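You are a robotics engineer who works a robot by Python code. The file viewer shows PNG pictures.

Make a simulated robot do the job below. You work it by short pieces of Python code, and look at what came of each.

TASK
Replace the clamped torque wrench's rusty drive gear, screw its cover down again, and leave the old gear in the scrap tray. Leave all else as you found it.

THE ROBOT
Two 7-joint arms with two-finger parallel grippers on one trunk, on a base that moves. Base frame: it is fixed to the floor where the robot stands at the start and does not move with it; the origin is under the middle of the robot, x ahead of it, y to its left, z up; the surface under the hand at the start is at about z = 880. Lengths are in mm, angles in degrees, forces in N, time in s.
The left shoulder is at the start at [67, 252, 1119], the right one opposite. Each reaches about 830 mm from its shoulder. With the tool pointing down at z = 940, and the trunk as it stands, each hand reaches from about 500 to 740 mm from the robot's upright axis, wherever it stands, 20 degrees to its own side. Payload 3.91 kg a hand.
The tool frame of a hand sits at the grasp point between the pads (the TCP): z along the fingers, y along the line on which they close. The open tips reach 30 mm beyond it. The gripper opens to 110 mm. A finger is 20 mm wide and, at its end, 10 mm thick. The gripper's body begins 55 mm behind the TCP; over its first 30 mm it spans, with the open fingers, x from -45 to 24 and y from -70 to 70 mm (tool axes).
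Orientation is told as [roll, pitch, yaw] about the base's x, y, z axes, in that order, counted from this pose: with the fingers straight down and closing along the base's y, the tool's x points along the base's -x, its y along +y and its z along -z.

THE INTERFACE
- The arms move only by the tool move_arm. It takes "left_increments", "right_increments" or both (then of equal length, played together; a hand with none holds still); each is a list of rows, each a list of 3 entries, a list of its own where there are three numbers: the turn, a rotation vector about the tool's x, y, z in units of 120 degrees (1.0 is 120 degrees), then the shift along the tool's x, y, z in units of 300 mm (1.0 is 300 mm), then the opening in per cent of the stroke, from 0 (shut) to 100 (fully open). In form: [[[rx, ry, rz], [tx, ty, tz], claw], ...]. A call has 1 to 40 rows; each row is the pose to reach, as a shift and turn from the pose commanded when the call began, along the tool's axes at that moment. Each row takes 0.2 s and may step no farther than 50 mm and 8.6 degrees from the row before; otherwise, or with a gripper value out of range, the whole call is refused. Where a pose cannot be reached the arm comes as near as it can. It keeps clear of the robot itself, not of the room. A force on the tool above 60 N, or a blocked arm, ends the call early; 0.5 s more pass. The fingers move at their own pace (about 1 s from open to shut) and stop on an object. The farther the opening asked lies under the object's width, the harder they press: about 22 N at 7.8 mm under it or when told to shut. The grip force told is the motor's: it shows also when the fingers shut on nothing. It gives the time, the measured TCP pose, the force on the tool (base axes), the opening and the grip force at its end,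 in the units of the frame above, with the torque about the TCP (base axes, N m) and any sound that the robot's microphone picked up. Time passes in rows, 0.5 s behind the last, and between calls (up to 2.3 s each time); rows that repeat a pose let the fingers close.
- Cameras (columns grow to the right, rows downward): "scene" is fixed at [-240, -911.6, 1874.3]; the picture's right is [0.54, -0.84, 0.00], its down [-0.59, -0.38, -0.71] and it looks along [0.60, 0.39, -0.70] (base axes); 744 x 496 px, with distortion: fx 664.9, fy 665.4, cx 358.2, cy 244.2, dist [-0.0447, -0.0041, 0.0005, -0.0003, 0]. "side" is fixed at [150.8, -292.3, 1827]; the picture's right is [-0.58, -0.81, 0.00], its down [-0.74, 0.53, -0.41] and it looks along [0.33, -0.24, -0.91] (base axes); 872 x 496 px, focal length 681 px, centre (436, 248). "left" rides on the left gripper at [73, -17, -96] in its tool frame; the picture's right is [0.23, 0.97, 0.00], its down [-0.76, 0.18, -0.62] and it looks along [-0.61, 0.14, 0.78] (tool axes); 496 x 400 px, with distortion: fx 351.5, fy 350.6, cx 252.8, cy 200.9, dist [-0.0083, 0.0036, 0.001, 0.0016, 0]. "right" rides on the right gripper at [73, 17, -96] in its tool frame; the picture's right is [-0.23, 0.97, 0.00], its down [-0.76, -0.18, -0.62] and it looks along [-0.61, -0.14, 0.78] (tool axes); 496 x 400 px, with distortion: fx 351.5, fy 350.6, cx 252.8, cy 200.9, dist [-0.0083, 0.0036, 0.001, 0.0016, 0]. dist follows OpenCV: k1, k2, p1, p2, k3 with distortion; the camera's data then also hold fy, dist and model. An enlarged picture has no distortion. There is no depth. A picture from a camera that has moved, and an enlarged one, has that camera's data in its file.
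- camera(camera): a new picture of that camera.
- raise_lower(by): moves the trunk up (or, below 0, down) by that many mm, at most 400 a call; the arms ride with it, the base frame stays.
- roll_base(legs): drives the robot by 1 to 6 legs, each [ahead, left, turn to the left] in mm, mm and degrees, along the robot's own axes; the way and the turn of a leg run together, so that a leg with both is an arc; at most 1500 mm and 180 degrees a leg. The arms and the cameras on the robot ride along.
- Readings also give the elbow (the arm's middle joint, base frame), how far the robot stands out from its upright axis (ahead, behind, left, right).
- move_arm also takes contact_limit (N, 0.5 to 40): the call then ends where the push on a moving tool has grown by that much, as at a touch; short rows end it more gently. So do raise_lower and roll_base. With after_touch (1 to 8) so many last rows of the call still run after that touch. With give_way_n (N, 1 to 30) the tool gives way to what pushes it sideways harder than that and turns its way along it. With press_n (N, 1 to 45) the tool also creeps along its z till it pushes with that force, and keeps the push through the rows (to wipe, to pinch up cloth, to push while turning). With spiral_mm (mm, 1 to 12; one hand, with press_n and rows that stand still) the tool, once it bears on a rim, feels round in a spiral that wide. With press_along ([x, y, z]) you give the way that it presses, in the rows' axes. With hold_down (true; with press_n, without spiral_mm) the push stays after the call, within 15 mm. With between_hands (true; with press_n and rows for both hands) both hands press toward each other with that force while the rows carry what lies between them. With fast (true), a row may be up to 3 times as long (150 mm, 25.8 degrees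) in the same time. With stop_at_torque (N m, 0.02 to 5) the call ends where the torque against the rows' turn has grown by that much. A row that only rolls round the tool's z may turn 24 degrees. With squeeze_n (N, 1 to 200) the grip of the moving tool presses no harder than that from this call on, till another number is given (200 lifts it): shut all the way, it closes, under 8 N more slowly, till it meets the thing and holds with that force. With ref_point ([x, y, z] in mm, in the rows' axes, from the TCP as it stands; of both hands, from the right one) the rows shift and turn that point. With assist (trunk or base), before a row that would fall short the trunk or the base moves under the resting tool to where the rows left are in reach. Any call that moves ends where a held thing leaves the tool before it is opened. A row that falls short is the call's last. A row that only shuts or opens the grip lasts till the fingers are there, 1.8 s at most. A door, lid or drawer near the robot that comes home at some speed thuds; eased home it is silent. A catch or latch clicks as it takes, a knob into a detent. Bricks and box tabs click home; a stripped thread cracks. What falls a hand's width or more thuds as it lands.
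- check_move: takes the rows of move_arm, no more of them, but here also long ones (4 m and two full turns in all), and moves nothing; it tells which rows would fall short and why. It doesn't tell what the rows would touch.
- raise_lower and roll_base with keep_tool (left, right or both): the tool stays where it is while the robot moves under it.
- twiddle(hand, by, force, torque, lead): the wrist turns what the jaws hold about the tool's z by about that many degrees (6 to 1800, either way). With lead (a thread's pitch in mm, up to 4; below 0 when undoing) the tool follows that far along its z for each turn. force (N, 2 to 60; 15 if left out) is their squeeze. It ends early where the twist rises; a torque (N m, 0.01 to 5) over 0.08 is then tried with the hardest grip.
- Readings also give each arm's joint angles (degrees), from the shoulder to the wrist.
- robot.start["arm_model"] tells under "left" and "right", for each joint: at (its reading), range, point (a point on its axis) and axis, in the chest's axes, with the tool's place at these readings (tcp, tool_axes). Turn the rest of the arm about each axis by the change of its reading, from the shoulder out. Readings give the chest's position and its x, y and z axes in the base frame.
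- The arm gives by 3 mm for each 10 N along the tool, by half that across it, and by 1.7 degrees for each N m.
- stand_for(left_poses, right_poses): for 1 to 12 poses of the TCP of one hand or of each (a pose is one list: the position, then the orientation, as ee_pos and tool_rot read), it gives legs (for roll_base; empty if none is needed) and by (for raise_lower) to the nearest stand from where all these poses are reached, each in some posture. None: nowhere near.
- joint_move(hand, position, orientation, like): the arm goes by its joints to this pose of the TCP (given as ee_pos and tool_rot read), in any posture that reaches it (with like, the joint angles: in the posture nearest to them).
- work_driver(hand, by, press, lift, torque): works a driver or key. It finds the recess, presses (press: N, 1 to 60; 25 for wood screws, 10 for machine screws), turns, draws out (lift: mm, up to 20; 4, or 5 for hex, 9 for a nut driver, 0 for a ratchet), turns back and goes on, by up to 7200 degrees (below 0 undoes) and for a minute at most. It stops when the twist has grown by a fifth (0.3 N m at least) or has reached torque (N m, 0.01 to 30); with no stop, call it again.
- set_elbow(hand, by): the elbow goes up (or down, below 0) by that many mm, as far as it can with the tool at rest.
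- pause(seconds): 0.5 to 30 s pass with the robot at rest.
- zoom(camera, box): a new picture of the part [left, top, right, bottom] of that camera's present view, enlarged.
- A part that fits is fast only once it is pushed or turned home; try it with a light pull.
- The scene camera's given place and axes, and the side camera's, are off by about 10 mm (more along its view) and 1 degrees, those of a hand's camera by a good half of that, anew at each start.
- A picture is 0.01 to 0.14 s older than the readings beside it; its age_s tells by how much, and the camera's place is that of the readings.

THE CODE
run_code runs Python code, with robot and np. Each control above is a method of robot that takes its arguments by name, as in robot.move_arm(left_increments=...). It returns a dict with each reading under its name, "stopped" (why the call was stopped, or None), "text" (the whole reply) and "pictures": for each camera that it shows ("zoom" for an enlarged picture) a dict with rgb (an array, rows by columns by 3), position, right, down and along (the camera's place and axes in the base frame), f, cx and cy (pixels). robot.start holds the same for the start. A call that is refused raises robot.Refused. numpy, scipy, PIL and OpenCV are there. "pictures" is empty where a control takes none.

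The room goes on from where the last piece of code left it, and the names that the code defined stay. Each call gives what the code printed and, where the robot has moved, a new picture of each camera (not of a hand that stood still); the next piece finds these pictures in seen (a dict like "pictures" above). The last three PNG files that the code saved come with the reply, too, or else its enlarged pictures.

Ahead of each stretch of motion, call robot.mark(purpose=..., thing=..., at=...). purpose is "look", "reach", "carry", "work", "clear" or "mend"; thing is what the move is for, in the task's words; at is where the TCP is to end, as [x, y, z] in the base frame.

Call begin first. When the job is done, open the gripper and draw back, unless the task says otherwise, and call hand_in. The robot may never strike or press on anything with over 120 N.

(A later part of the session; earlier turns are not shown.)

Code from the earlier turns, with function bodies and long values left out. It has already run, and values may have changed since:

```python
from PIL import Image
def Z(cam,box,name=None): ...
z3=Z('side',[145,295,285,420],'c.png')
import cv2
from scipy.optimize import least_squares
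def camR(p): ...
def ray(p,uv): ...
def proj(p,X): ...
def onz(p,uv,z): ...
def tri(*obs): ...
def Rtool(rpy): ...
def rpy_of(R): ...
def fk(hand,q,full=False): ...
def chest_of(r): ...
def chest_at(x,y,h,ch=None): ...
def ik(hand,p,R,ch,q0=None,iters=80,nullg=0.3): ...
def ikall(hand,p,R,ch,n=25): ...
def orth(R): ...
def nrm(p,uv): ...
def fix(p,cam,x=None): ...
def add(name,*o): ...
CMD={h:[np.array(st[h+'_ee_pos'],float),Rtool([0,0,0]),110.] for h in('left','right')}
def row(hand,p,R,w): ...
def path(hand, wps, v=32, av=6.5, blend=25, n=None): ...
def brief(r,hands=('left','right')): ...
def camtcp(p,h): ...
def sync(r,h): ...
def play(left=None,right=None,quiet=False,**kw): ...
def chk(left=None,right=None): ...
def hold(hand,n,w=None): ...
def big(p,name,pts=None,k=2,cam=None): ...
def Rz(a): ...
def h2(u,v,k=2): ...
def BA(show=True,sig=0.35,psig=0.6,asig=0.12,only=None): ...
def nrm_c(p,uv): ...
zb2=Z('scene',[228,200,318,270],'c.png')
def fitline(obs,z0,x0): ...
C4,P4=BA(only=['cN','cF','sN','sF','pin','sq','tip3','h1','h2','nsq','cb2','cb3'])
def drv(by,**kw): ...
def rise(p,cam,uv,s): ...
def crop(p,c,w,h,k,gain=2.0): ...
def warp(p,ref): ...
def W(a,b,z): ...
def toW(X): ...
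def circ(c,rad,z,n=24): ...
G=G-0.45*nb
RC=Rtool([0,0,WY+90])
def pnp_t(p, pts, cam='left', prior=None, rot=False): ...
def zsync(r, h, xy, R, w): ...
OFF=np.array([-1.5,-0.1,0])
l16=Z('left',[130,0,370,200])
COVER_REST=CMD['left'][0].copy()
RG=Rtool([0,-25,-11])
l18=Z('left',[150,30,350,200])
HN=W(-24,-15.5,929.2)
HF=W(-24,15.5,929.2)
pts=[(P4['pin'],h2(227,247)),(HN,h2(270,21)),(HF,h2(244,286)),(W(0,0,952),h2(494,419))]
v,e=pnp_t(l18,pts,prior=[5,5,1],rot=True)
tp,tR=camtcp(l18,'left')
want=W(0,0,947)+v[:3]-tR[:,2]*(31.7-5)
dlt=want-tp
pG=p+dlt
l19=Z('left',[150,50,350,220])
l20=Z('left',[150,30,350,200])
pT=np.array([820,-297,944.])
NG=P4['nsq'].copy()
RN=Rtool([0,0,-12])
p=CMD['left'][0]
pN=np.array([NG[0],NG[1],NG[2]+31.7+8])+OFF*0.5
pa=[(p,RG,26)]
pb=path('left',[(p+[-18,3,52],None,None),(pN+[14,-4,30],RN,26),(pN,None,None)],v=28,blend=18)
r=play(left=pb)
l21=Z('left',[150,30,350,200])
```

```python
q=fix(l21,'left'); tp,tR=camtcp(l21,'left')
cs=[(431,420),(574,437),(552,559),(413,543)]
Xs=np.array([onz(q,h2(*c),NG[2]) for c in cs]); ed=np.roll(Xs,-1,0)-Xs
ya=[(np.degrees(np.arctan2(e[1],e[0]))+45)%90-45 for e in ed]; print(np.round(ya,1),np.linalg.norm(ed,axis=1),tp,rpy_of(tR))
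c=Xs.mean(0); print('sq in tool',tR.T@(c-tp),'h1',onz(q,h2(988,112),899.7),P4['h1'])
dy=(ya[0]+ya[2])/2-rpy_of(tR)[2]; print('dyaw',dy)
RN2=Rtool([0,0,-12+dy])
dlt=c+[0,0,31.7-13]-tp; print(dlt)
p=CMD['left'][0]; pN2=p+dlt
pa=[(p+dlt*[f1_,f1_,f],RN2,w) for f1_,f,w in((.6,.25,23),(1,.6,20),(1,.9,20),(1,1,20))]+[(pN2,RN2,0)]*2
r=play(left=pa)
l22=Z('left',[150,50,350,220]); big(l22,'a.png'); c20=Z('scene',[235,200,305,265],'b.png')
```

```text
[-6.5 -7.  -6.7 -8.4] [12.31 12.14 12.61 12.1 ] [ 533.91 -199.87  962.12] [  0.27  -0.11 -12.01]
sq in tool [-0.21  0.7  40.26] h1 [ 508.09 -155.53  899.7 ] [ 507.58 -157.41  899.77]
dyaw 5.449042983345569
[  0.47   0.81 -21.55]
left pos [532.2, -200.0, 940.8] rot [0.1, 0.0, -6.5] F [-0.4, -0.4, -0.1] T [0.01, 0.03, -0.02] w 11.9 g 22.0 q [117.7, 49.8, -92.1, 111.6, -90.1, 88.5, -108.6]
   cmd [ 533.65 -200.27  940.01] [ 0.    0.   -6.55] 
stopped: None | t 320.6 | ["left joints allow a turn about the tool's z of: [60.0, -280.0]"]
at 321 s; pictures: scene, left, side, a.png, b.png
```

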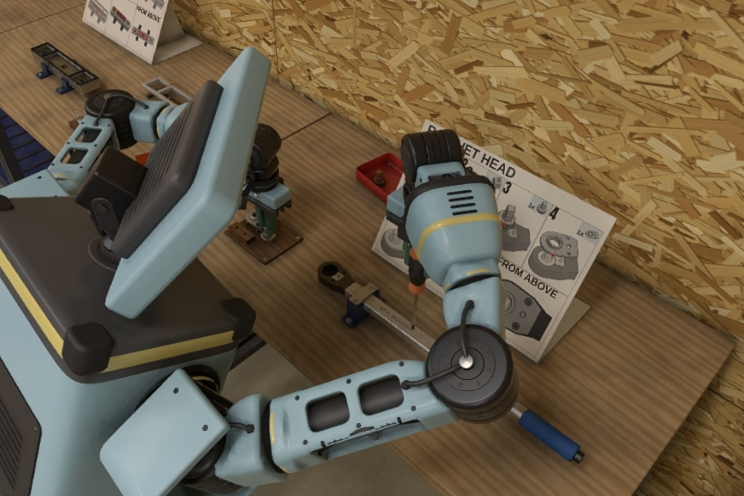

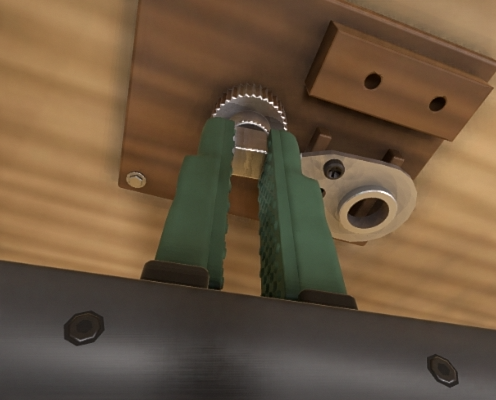

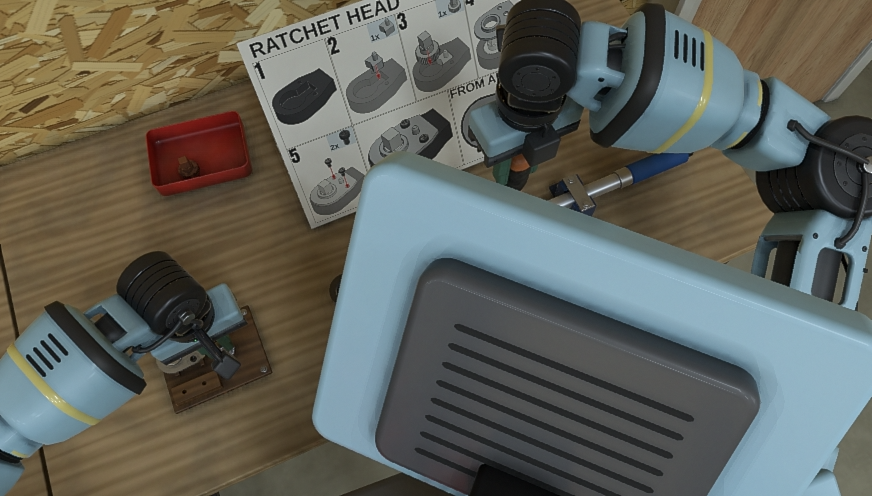

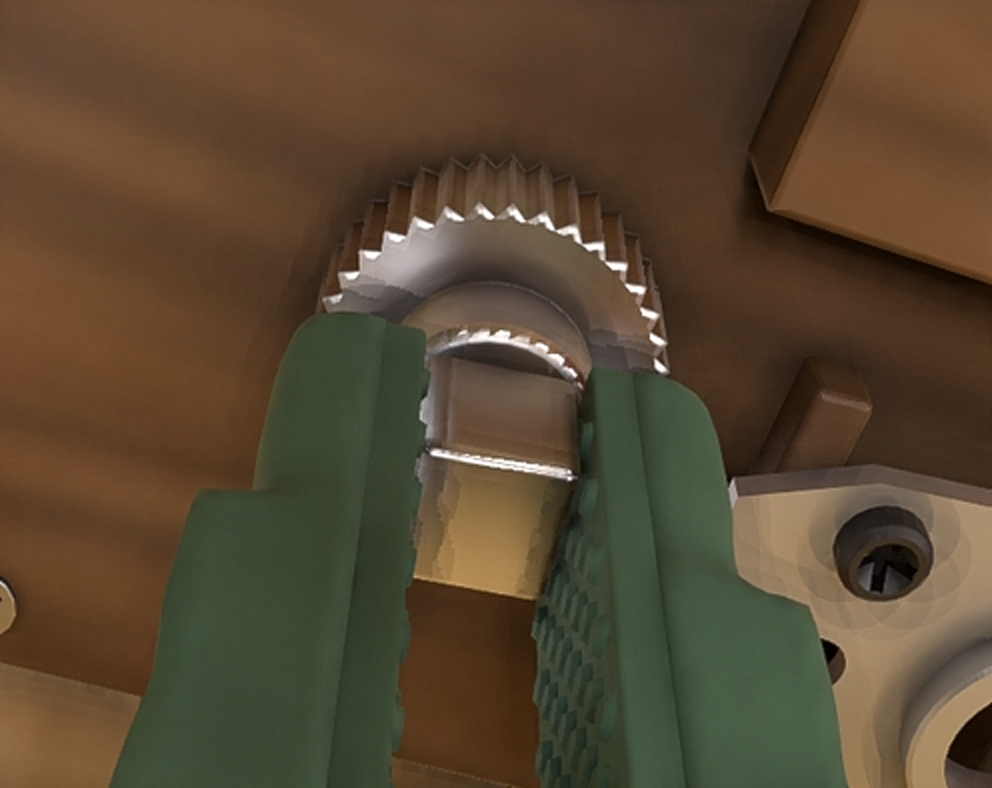

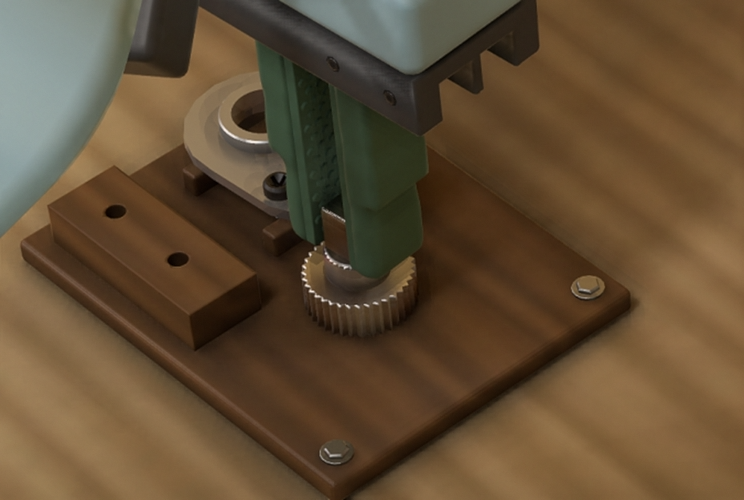

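```python
p=CMD['left'][0]; RI=Rtool([0,0,-11]); pI=W(0,0,988.5)+np.array([-0.8,-0.5,0])
robot.mark(purpose='carry',thing='new drive gear',at=list(pI-[0,0,18]))
pa=[(p+[0,0,2.5],RN2,0),(p+[0,0,9],RN2,0)]; keep=CMD['left']; CMD['left']=[pa[-1][0],RN2,0]
pa+=path('left',[(p+[-2,-10,55],None,None),(pI+[2,10,16],RI,None),(pI,None,None)],v=22,blend=14); CMD['left']=keep
print([toW(x[0]).round(0).tolist() for x in pa])
r=play(left=pa)
l23=Z('left',[130,30,350,210]); c21=Z('scene',[305,240,375,300],'b.png')
big(l23,'a.png',circ(G,16,929.2)+[P4['pin'],HN,HF],cam='left')
```

```text
[[191.0, -1.0, 943.0], [191.0, -1.0, 949.0], [189.0, -1.0, 957.0], [185.0, -1.0, 975.0], [178.0, -1.0, 992.0], [160.0, -1.0, 996.0], [140.0, -1.0, 997.0], [120.0, -1.0, 998.0], [99.0, -1.0, 1000.0], [79.0, -1.0, 1001.0], [58.0, -1.0, 1002.0], [38.0, -1.0, 1003.0], [18.0, -1.0, 1003.0], [4.0, -1.0, 995.0], [-1.0, -1.0, 988.0]]
left pos [495.3, -389.3, 987.7] rot [0.0, -0.2, -11.0] F [0.3, -0.2, -1.1] T [-0.01, 0.01, 0.05] w 11.9 g 22.1 q [122.4, 18.7, -89.6, 95.2, -84.9, 91.6, -98.3]
   cmd [ 495.6  -388.26  988.5 ] [  0.   0. -11.] 
stopped: None | t 324.0 | ["left joints allow a turn about the tool's z of: [70.0, -270.0]"]
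at 324 s; pictures: scene, left, side, b.png, a.png
```

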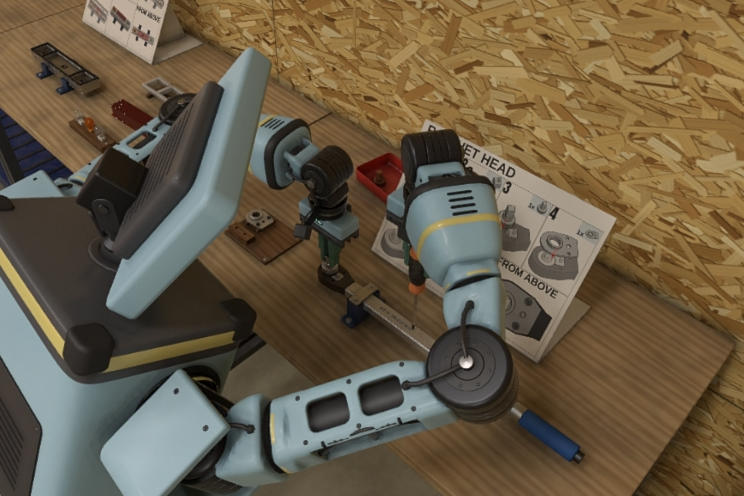

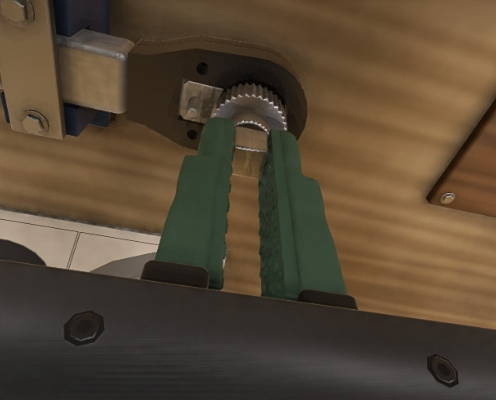

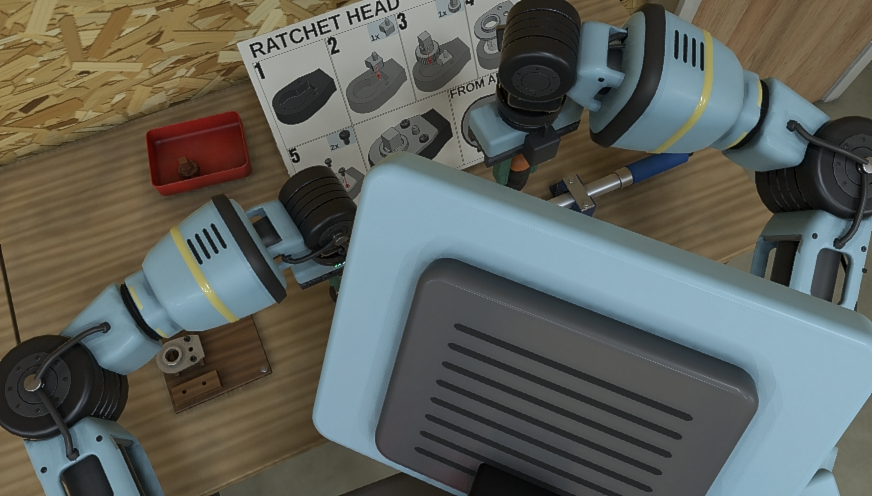

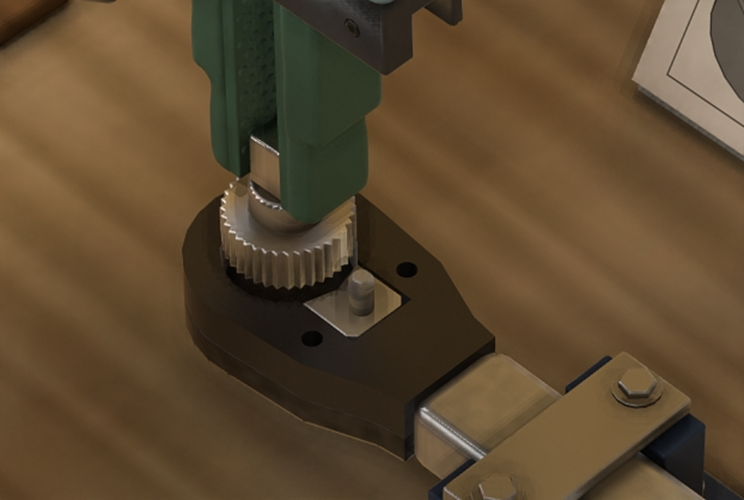

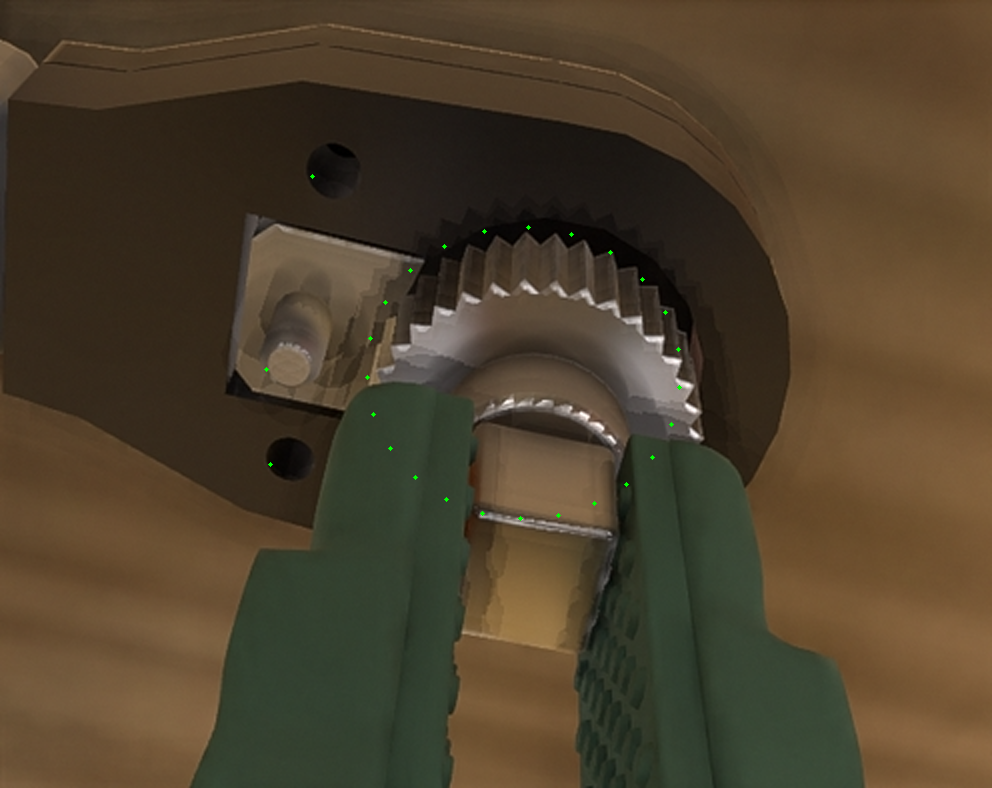

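```python
q=fix(l23,'left'); tp,tR=camtcp(l23,'left')
def intool(p,uv,z):
    tp,tR=camtcp(p,'left'); o,dr=ray(fix(p,'left'),uv); o=tR.T@(o-tp); dr=tR.T@dr; return o+dr*(z-o[2])/dr[2]
def cfit(P,rad=None):
    P=np.array(P)[:,:2]; s=least_squares(lambda v:np.linalg.norm(P-v[:2],axis=1)-(v[2] if rad is None else rad),[0,0,15]); return s.x,np.abs(s.fun).max()
v,e=pnp_t(l23,[(P4['pin'],h2(289,365)),(HN,h2(334,170)),(HF,h2(290,459))],prior=[5,5,0.8],rot=True)
pc_=tR.T@(W(0,0,929.2)+v[:3]-tp); print(v,e,'pocket in tool',pc_)
print('pocket rim',cfit([intool(l23,h2(*u),pc_[2]) for u in[(424,259),(470,232),(535,219),(590,226),(640,250),(680,290),(698,335)]]))
print('top teeth',cfit([intool(l23,h2(*u),42.2) for u in[(526,280),(556,282),(586,290),(613,304),(496,283),(468,292),(441,307),(413,324),(392,346),(637,320),(660,340),(679,362),(692,387),(700,412)]]))
print('bottom teeth',cfit([intool(l23,h2(*u),55) for u in[(529,234),(556,235),(583,241),(610,252),(503,237),(478,246),(635,267),(450,261)]],15.3))
print('square',[intool(l23,h2(*u),18.7) for u in[(479,514),(613,536),(462,633),(583,652)]])
im=np.clip(cv2.resize(l23['rgb'],None,fx=3,fy=3,interpolation=cv2.INTER_CUBIC)[200:750,450:1150].astype(float)*2,0,255).astype(np.uint8); Image.fromarray(im).save('a.png')
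pts=circ(G,15.9,929.2,36); big(c21,'b.png',pts+circ(G,15.3,933.5,36),cam='scene')
```

```text
[-0.63  2.19  0.06  0.09] [-0.29 -0.34  0.13  0.19  0.17  0.16] pocket in tool [ 0.22  1.34 58.35]
pocket rim (array([-0.58,  0.85, 16.94]), np.float64(0.13759609233198233))
top teeth (array([ 0.44, -0.02, 15.88]), np.float64(0.2323187701899183))
bottom teeth (array([ 0.68,  0.57, 15.  ]), np.float64(0.09352981308941288))
square [array([ 5.78, -5.11, 18.7 ]), array([ 6.23,  5.69, 18.7 ]), array([-5.66, -4.28, 18.7 ]), array([-5.26,  6.03, 18.7 ])]
at 324 s; pictures: a.png, b.png
```

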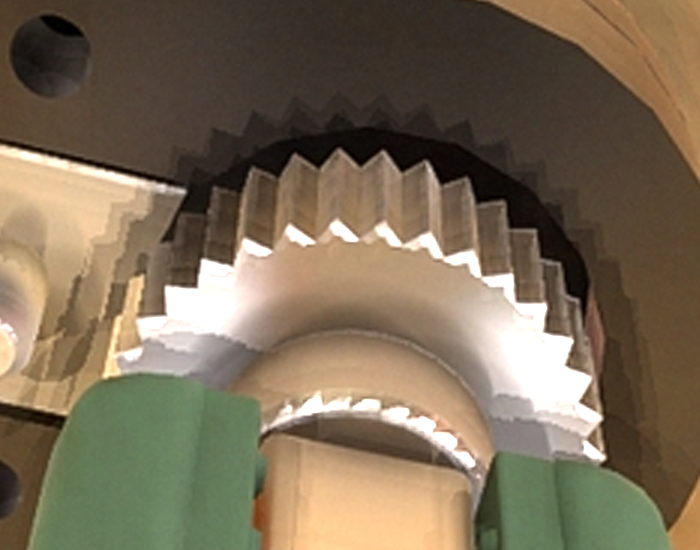

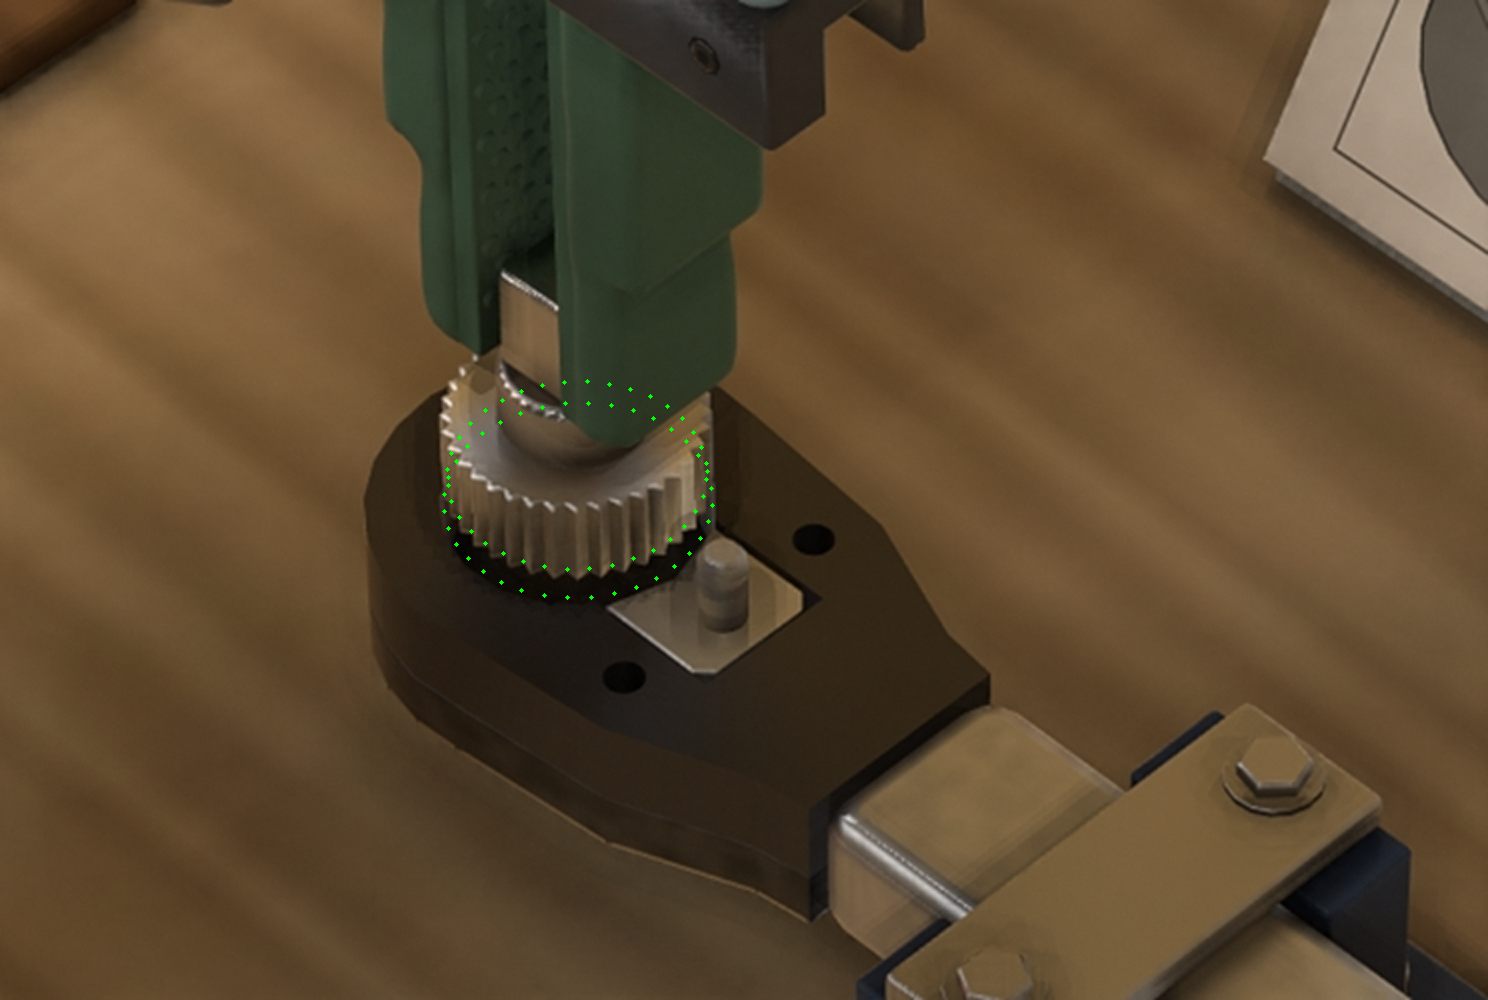

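```python
p=CMD['left'][0]+RI@np.array([-0.65,0.8,0]); z0=p[2]
pa=[(np.array([p[0],p[1],z0-dz]),RI,0) for dz in(1,2,3,4,5.5,8,11,14,16,17,18,19,20,21)]
r=play(left=pa,contact_limit=3)
if r['stopped']: zsync(r,'left',p,RI,0)
l24=Z('left',[130,40,350,220]); big(l24,'a.png'); c22=Z('scene',[305,240,375,300],'b.png')
```

```text
left pos [495.3, -386.4, 981.4] rot [-0.1, -0.3, -11.0] F [-0.1, -1.1, -0.7] T [-0.05, -0.03, -0.02] w 11.9 g 22.0 q [121.8, 19.1, -89.9, 95.6, -85.5, 91.1, -98.4]
   cmd [ 495.3 -386.4  981.4] [ -0.1  -0.3 -11. ] 
stopped: stopped in row 8 (left hand): the force on the tool changed by as much as was asked; the commanded pose now lies on the row's line, as far along as the tool got | t 326.1 | ["left joints allow a turn about the tool's z of: [70.0, -270.0]", "stopped in row 8 (left hand): the force on the tool changed by as much as was asked; the commanded pose now lies on the row's line, as far along as the tool got"]
z 981.3314647217527 981.4
at 326 s; pictures: scene, left, side, a.png, b.png
```

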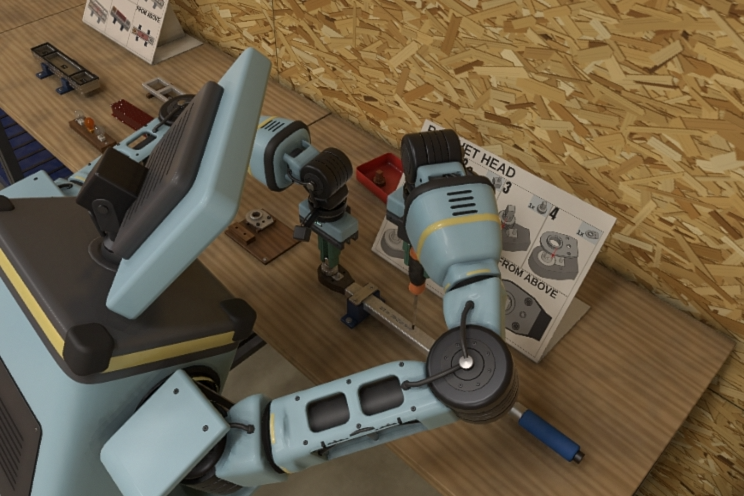

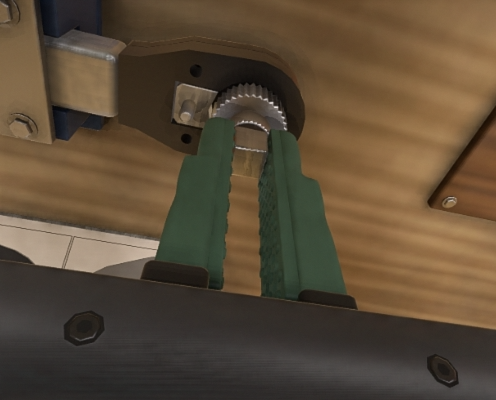

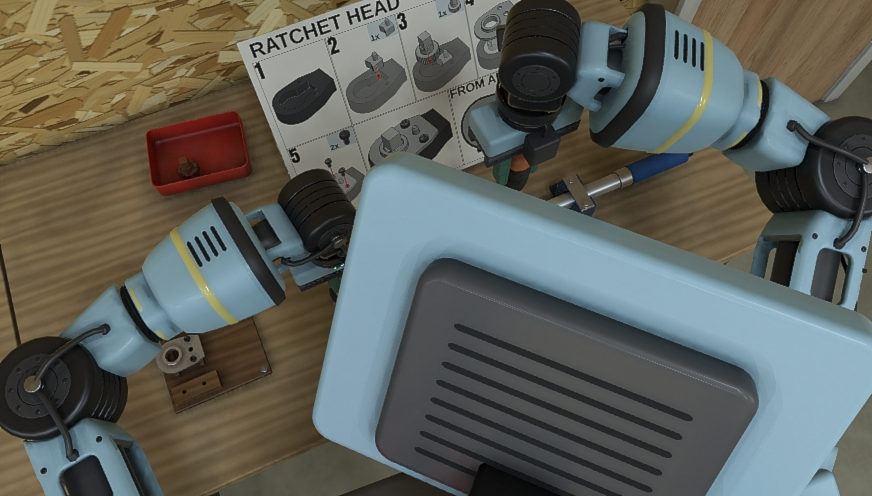

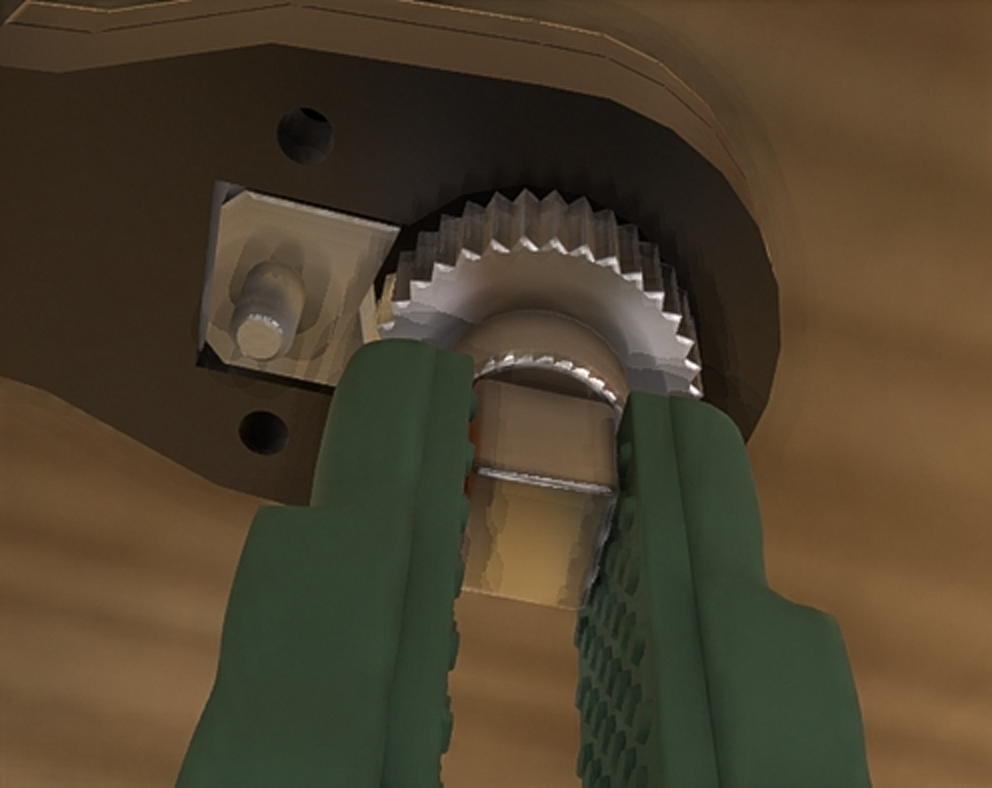

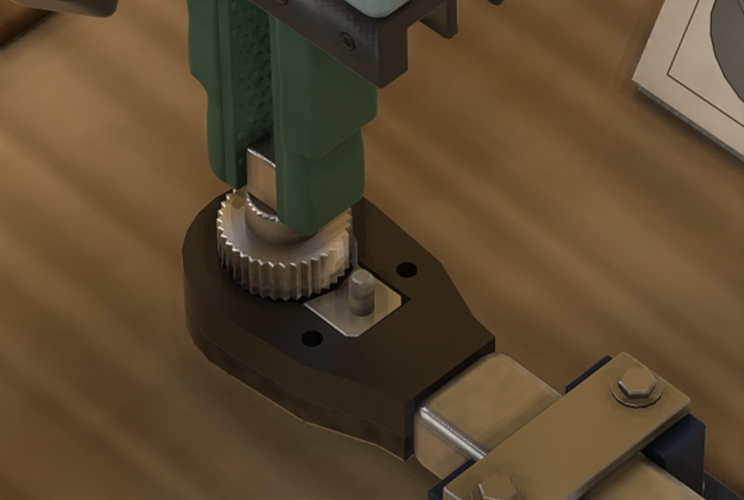

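```python
tp,tR=camtcp(l24,'left')
v,e=pnp_t(l24,[(P4['pin'],h2(259,338)),(HN,h2(305,136)),(HF,h2(263,433))],prior=[5,5,0.8],rot=True)
pc_=tR.T@(W(0,0,929.2)+v[:3]-tp); print(v,e,'pocket in tool',pc_,tp)
l25=Z('left',[190,65,300,150]); im=np.clip(cv2.resize(l25['rgb'],None,fx=2,fy=2,interpolation=cv2.INTER_CUBIC).astype(float)*2.2,0,255).astype(np.uint8); Image.fromarray(im).save('a.png')
c23=Z('scene',[318,255,348,283]); im=np.clip(c23['rgb'].astype(float)*2,0,255).astype(np.uint8); Image.fromarray(im).save('b.png')
```

```text
[-0.43  1.01 -0.21  0.01] [-0.53 -0.37  0.28  0.04  0.27  0.39] pocket in tool [ 0.88 -0.68 52.34] [ 496.66 -386.15  981.33]
at 326 s; pictures: a.png, b.png
```

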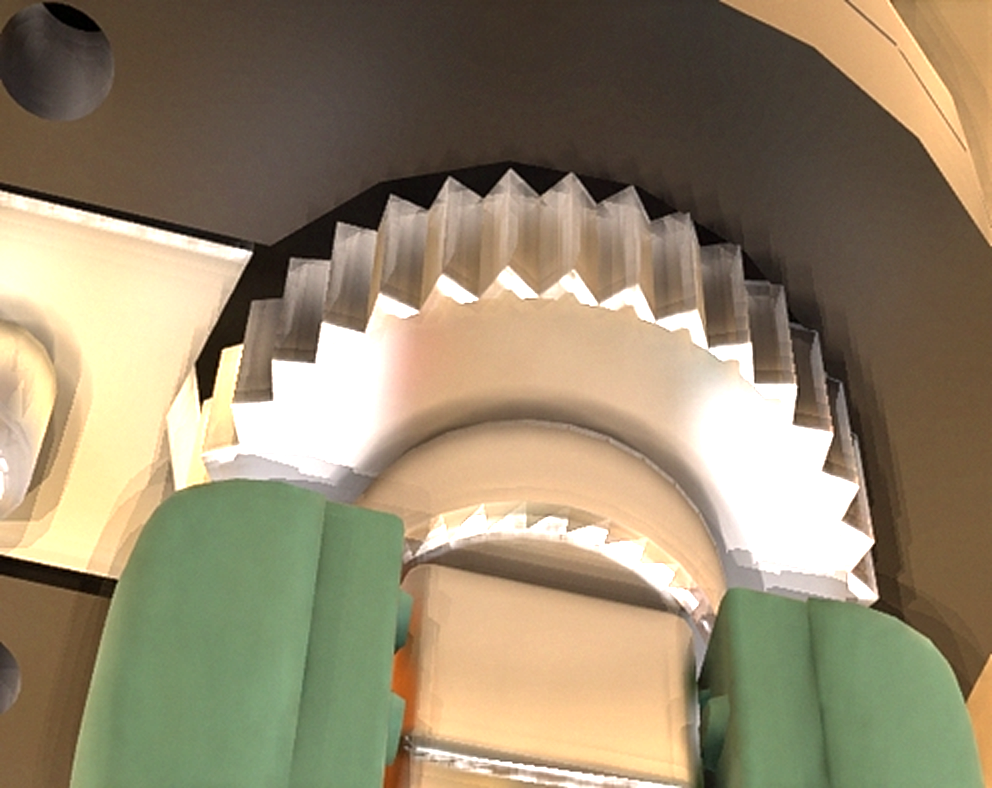

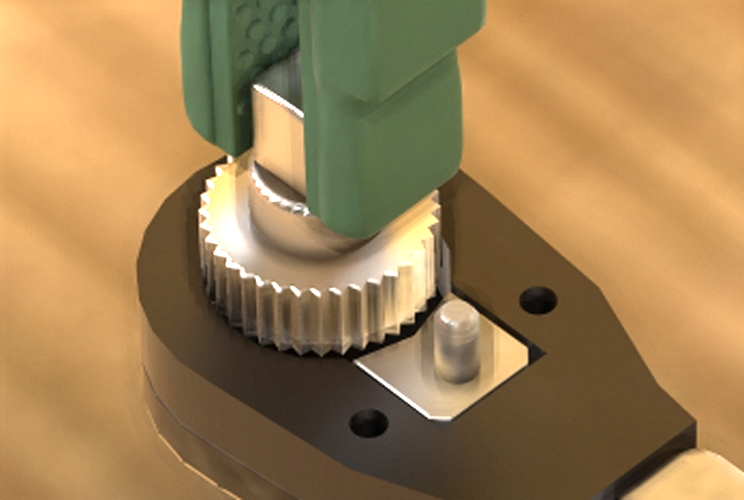

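```python
print(cfit([intool(l25,h2(*u),52.3) for u in[(511,169),(571,172),(632,185),(690,212),(739,245),(784,285),(819,333),(449,177),(390,194),(336,222),(290,258),(253,299)]]))
print(cfit([intool(l25,h2(*u),52.3) for u in[(270,245),(378,184),(510,162),(640,186),(755,260)]]))
p=CMD['left'][0]+RI@np.array([0.25,-0.95,0]); z0=p[2]
pa=[(np.array([p[0],p[1],z0-dz]),RI,0) for dz in(-0.6,-0.6,0,1,2,4,6.5,9,10,11,12,13,14)]
r=play(left=pa,contact_limit=3)
if r['stopped']: zsync(r,'left',p,RI,0)
l26=Z('left',[130,40,350,220]); big(l26,'a.png'); c24=Z('scene',[305,240,375,300],'b.png')
```

```text
(array([ 1.22, -0.08, 15.8 ]), np.float64(0.07894795736402038))
(array([ 0.56, -0.78, 16.61]), np.float64(0.04759970583670281))
left pos [495.7, -387.5, 970.4] rot [0.3, 0.0, -10.9] F [0.8, 0.6, 1.1] T [-0.01, 0.0, -0.02] w 11.9 g 21.9 q [120.8, 18.7, -90.6, 95.1, -86.3, 90.6, -98.5]
   cmd [ 495.7 -387.5  970.4] [  0.3   0.  -10.9] 
stopped: stopped in row 13 (left hand): the force on the tool changed by as much as was asked; the commanded pose now lies on the row's line, as far along as the tool got | t 329.1 | ["left joints allow a turn about the tool's z of: [70.0, -270.0]", "stopped in row 13 (left hand): the force on the tool changed by as much as was asked; the commanded pose now lies on the row's line, as far along as the tool got"]
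z 970.9759806367344 970.4
at 329 s; pictures: scene, left, side, a.png, b.png
```

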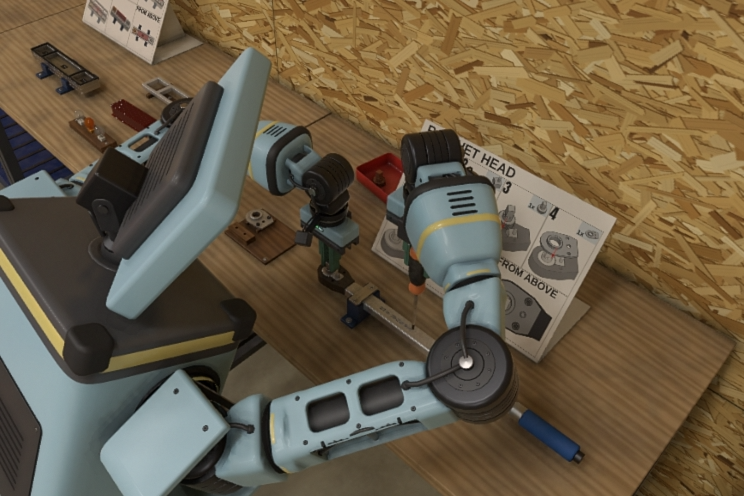

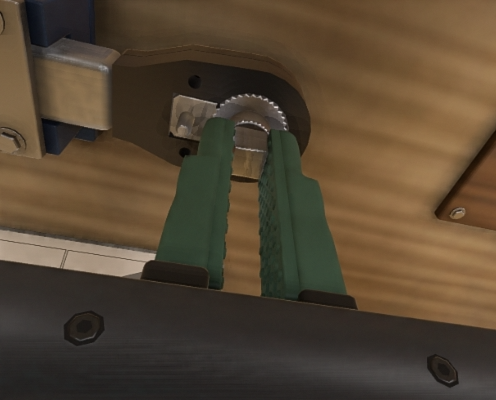

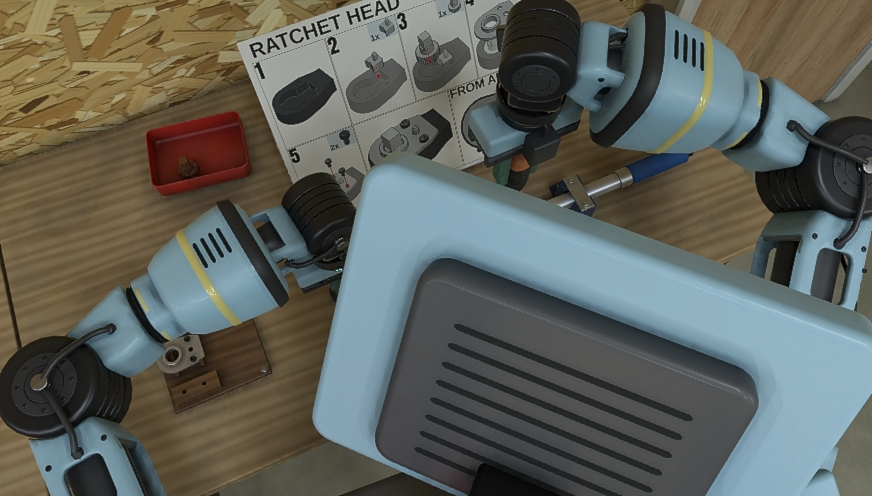

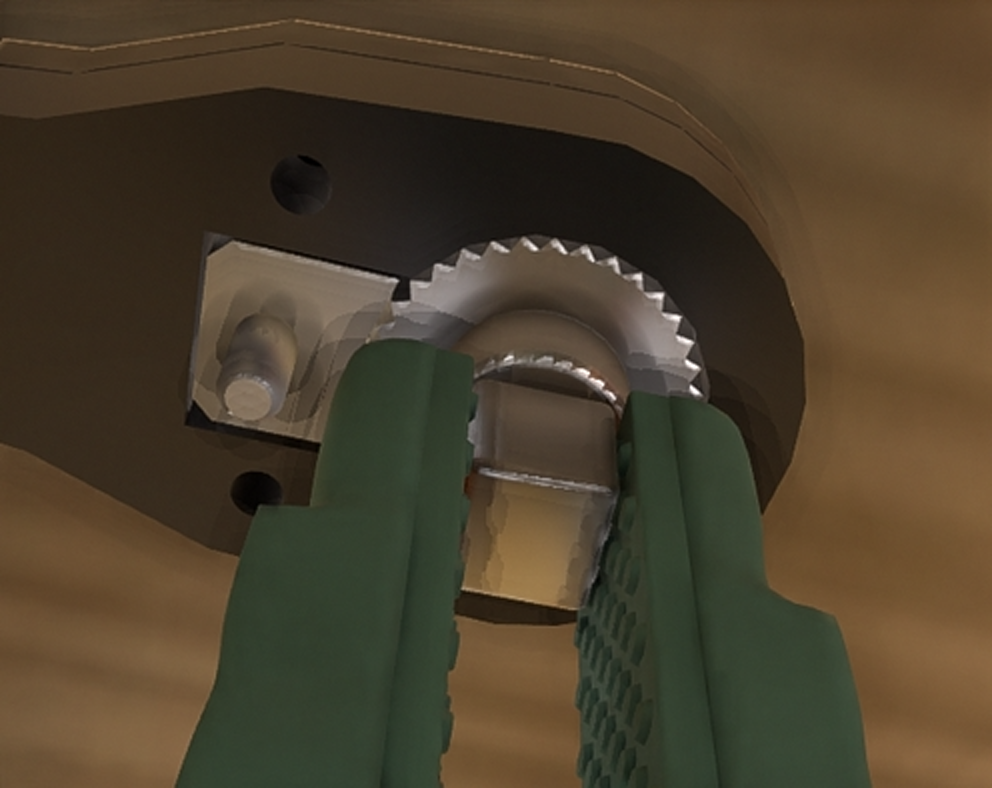

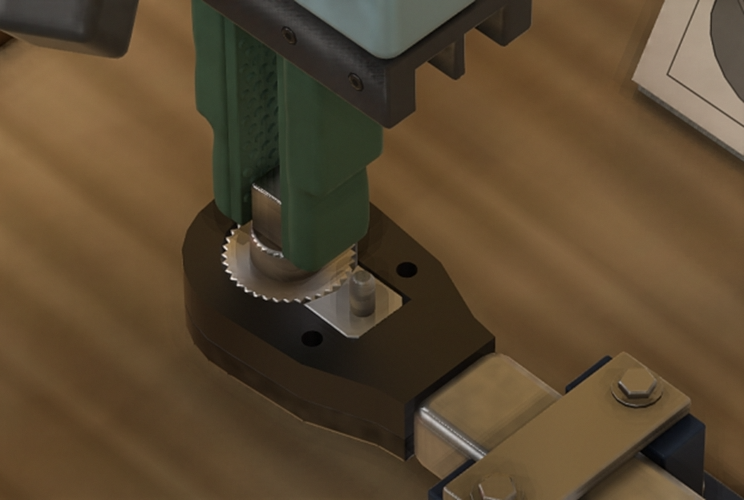

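```python
p=CMD['left'][0]
robot.mark(purpose='clear',thing='new drive gear',at=list(p+[0,0,28]))
r=play(left=[(p,RI,21)],quiet=True)
robot.mark(purpose='reach',thing='cover',at=list(COVER_REST))
pb=path('left',[(p+[0,0,30],None,24),(COVER_REST+[-4,-14,48],RC,36),(COVER_REST+[0,0,11],None,36)],v=24,av=7,blend=13)
print([toW(x[0]).round(0).tolist() for x in pb])
r=play(left=pb)
l27=Z('left',[130,0,370,200]); big(l27,'a.png'); c25=Z('scene',[305,245,375,300],'b.png')
```

```text
[[-1.0, -0.0, 979.0], [2.0, -0.0, 997.0], [17.0, 1.0, 999.0], [35.0, 2.0, 997.0], [53.0, 4.0, 996.0], [71.0, 5.0, 994.0], [89.0, 6.0, 992.0], [107.0, 8.0, 990.0], [125.0, 9.0, 989.0], [143.0, 10.0, 987.0], [161.0, 11.0, 985.0], [179.0, 13.0, 983.0], [197.0, 14.0, 982.0], [215.0, 15.0, 980.0], [233.0, 17.0, 978.0], [246.0, 18.0, 968.0], [254.0, 18.0, 948.0], [257.0, 19.0, 940.0]]
left pos [566.5, -138.7, 941.6] rot [0.0, 0.1, 78.3] F [0.5, 0.7, 0.7] T [-0.01, 0.01, -0.01] w 36.3 g 0.0 q [120.8, 57.3, -94.6, 107.8, -88.7, 87.9, -35.2]
   cmd [ 566.62 -139.64  940.33] [ 0.    0.   78.32] 
stopped: None | t 333.6 | ["left joints allow a turn about the tool's z of: [130.0, -200.0]"]
at 334 s; pictures: scene, left, side, a.png, b.png
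```

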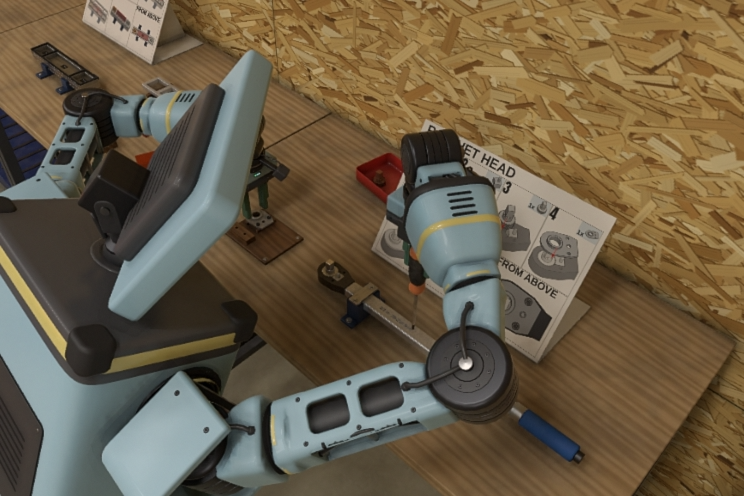

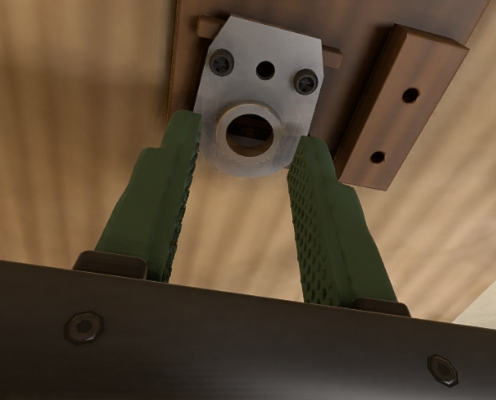

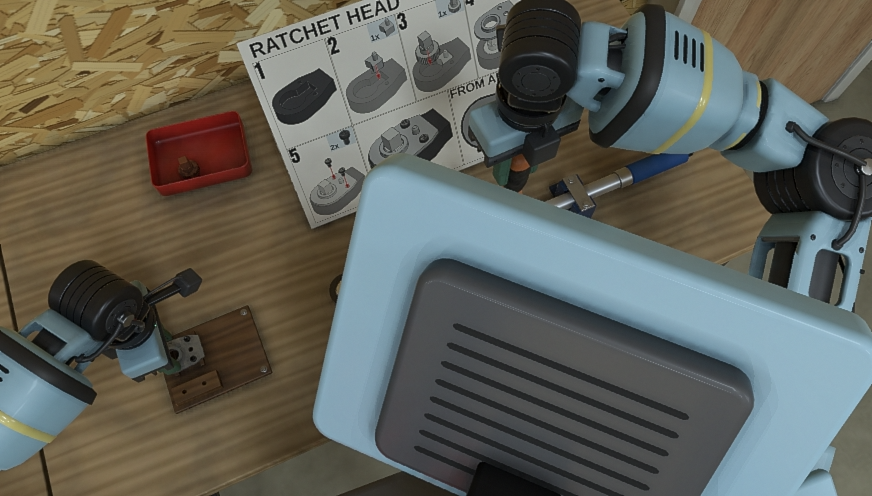

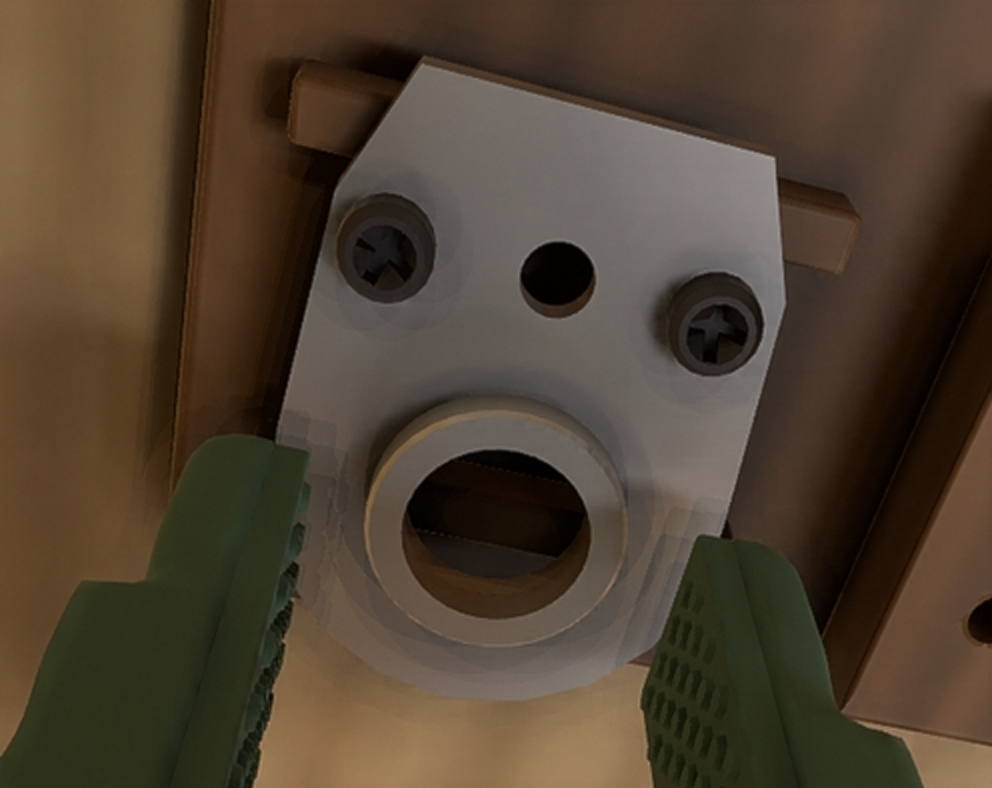

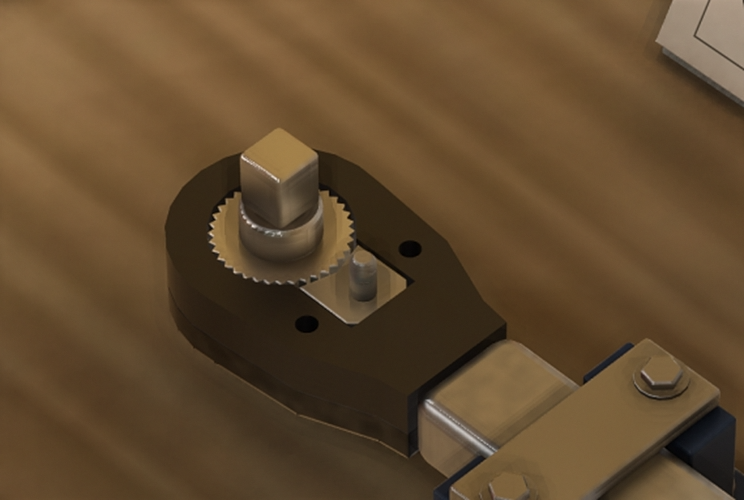

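```python
ref=np.array([intool(l16,h2(*u),z) for u,z in(((401,107),31.7),((782,206),31.7),((549,333),31.7),((486,599),27.7))])
uv=[(421,64),(775,157),(558,280),(496,534)]
tp,tR=camtcp(l27,'left')
v,e=pnp_t(l27,[(tp+tR@(x+[0,0,11.5]),h2(*u)) for x,u in zip(ref,uv)],prior=[5,5,1],rot=True); sh=tR.T@v[:3]; print(ref,v,e,sh)
p=CMD['left'][0]+RC@np.array([sh[0],sh[1],0]); z0=p[2]; D=11.5+sh[2]
pa=[(np.array([p[0],p[1],z0-dz]),RC,w) for dz,w in((3,34),(6.5,32),(D-2,31),(D-1,31),(D,31),(D+1,31),(D+2,31),(D+3,31))]
r=play(left=pa,contact_limit=2)
if r['stopped']: zsync(r,'left',p,RC,31)
l28=Z('left',[130,0,370,200]); big(l28,'a.png')
```

```text
[[ 39.56 -15.65  31.7 ]
 [ 39.27  16.33  31.7 ]
 [ 24.66   0.16  31.7 ]
 [ -0.37   0.09  27.7 ]] [-1.   -0.96  0.19 -0.06] [-0.13 -0.15  0.02  0.53 -0.36 -0.44  0.51  0.04] [ 1.14  0.78 -0.19]
left pos [565.5, -141.6, 930.3] rot [0.0, 0.0, 78.3] F [-0.2, 0.5, 0.6] T [-0.01, -0.01, 0.02] w 31.1 g 0.2 q [119.5, 57.2, -94.9, 108.1, -89.8, 86.8, -34.8]
   cmd [ 565.5 -141.6  930.3] [ 0.   0.  78.3] 
stopped: stopped in row 7 (left hand): the force on the tool changed by as much as was asked; the commanded pose now lies on the row's line, as far along as the tool got | t 335.6 | ["left joints allow a turn about the tool's z of: [130.0, -200.0]", "stopped in row 7 (left hand): the force on the tool changed by as much as was asked; the commanded pose now lies on the row's line, as far along as the tool got"]
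z 928.7588974550034 930.3
at 336 s; pictures: scene, left, side, a.png
```

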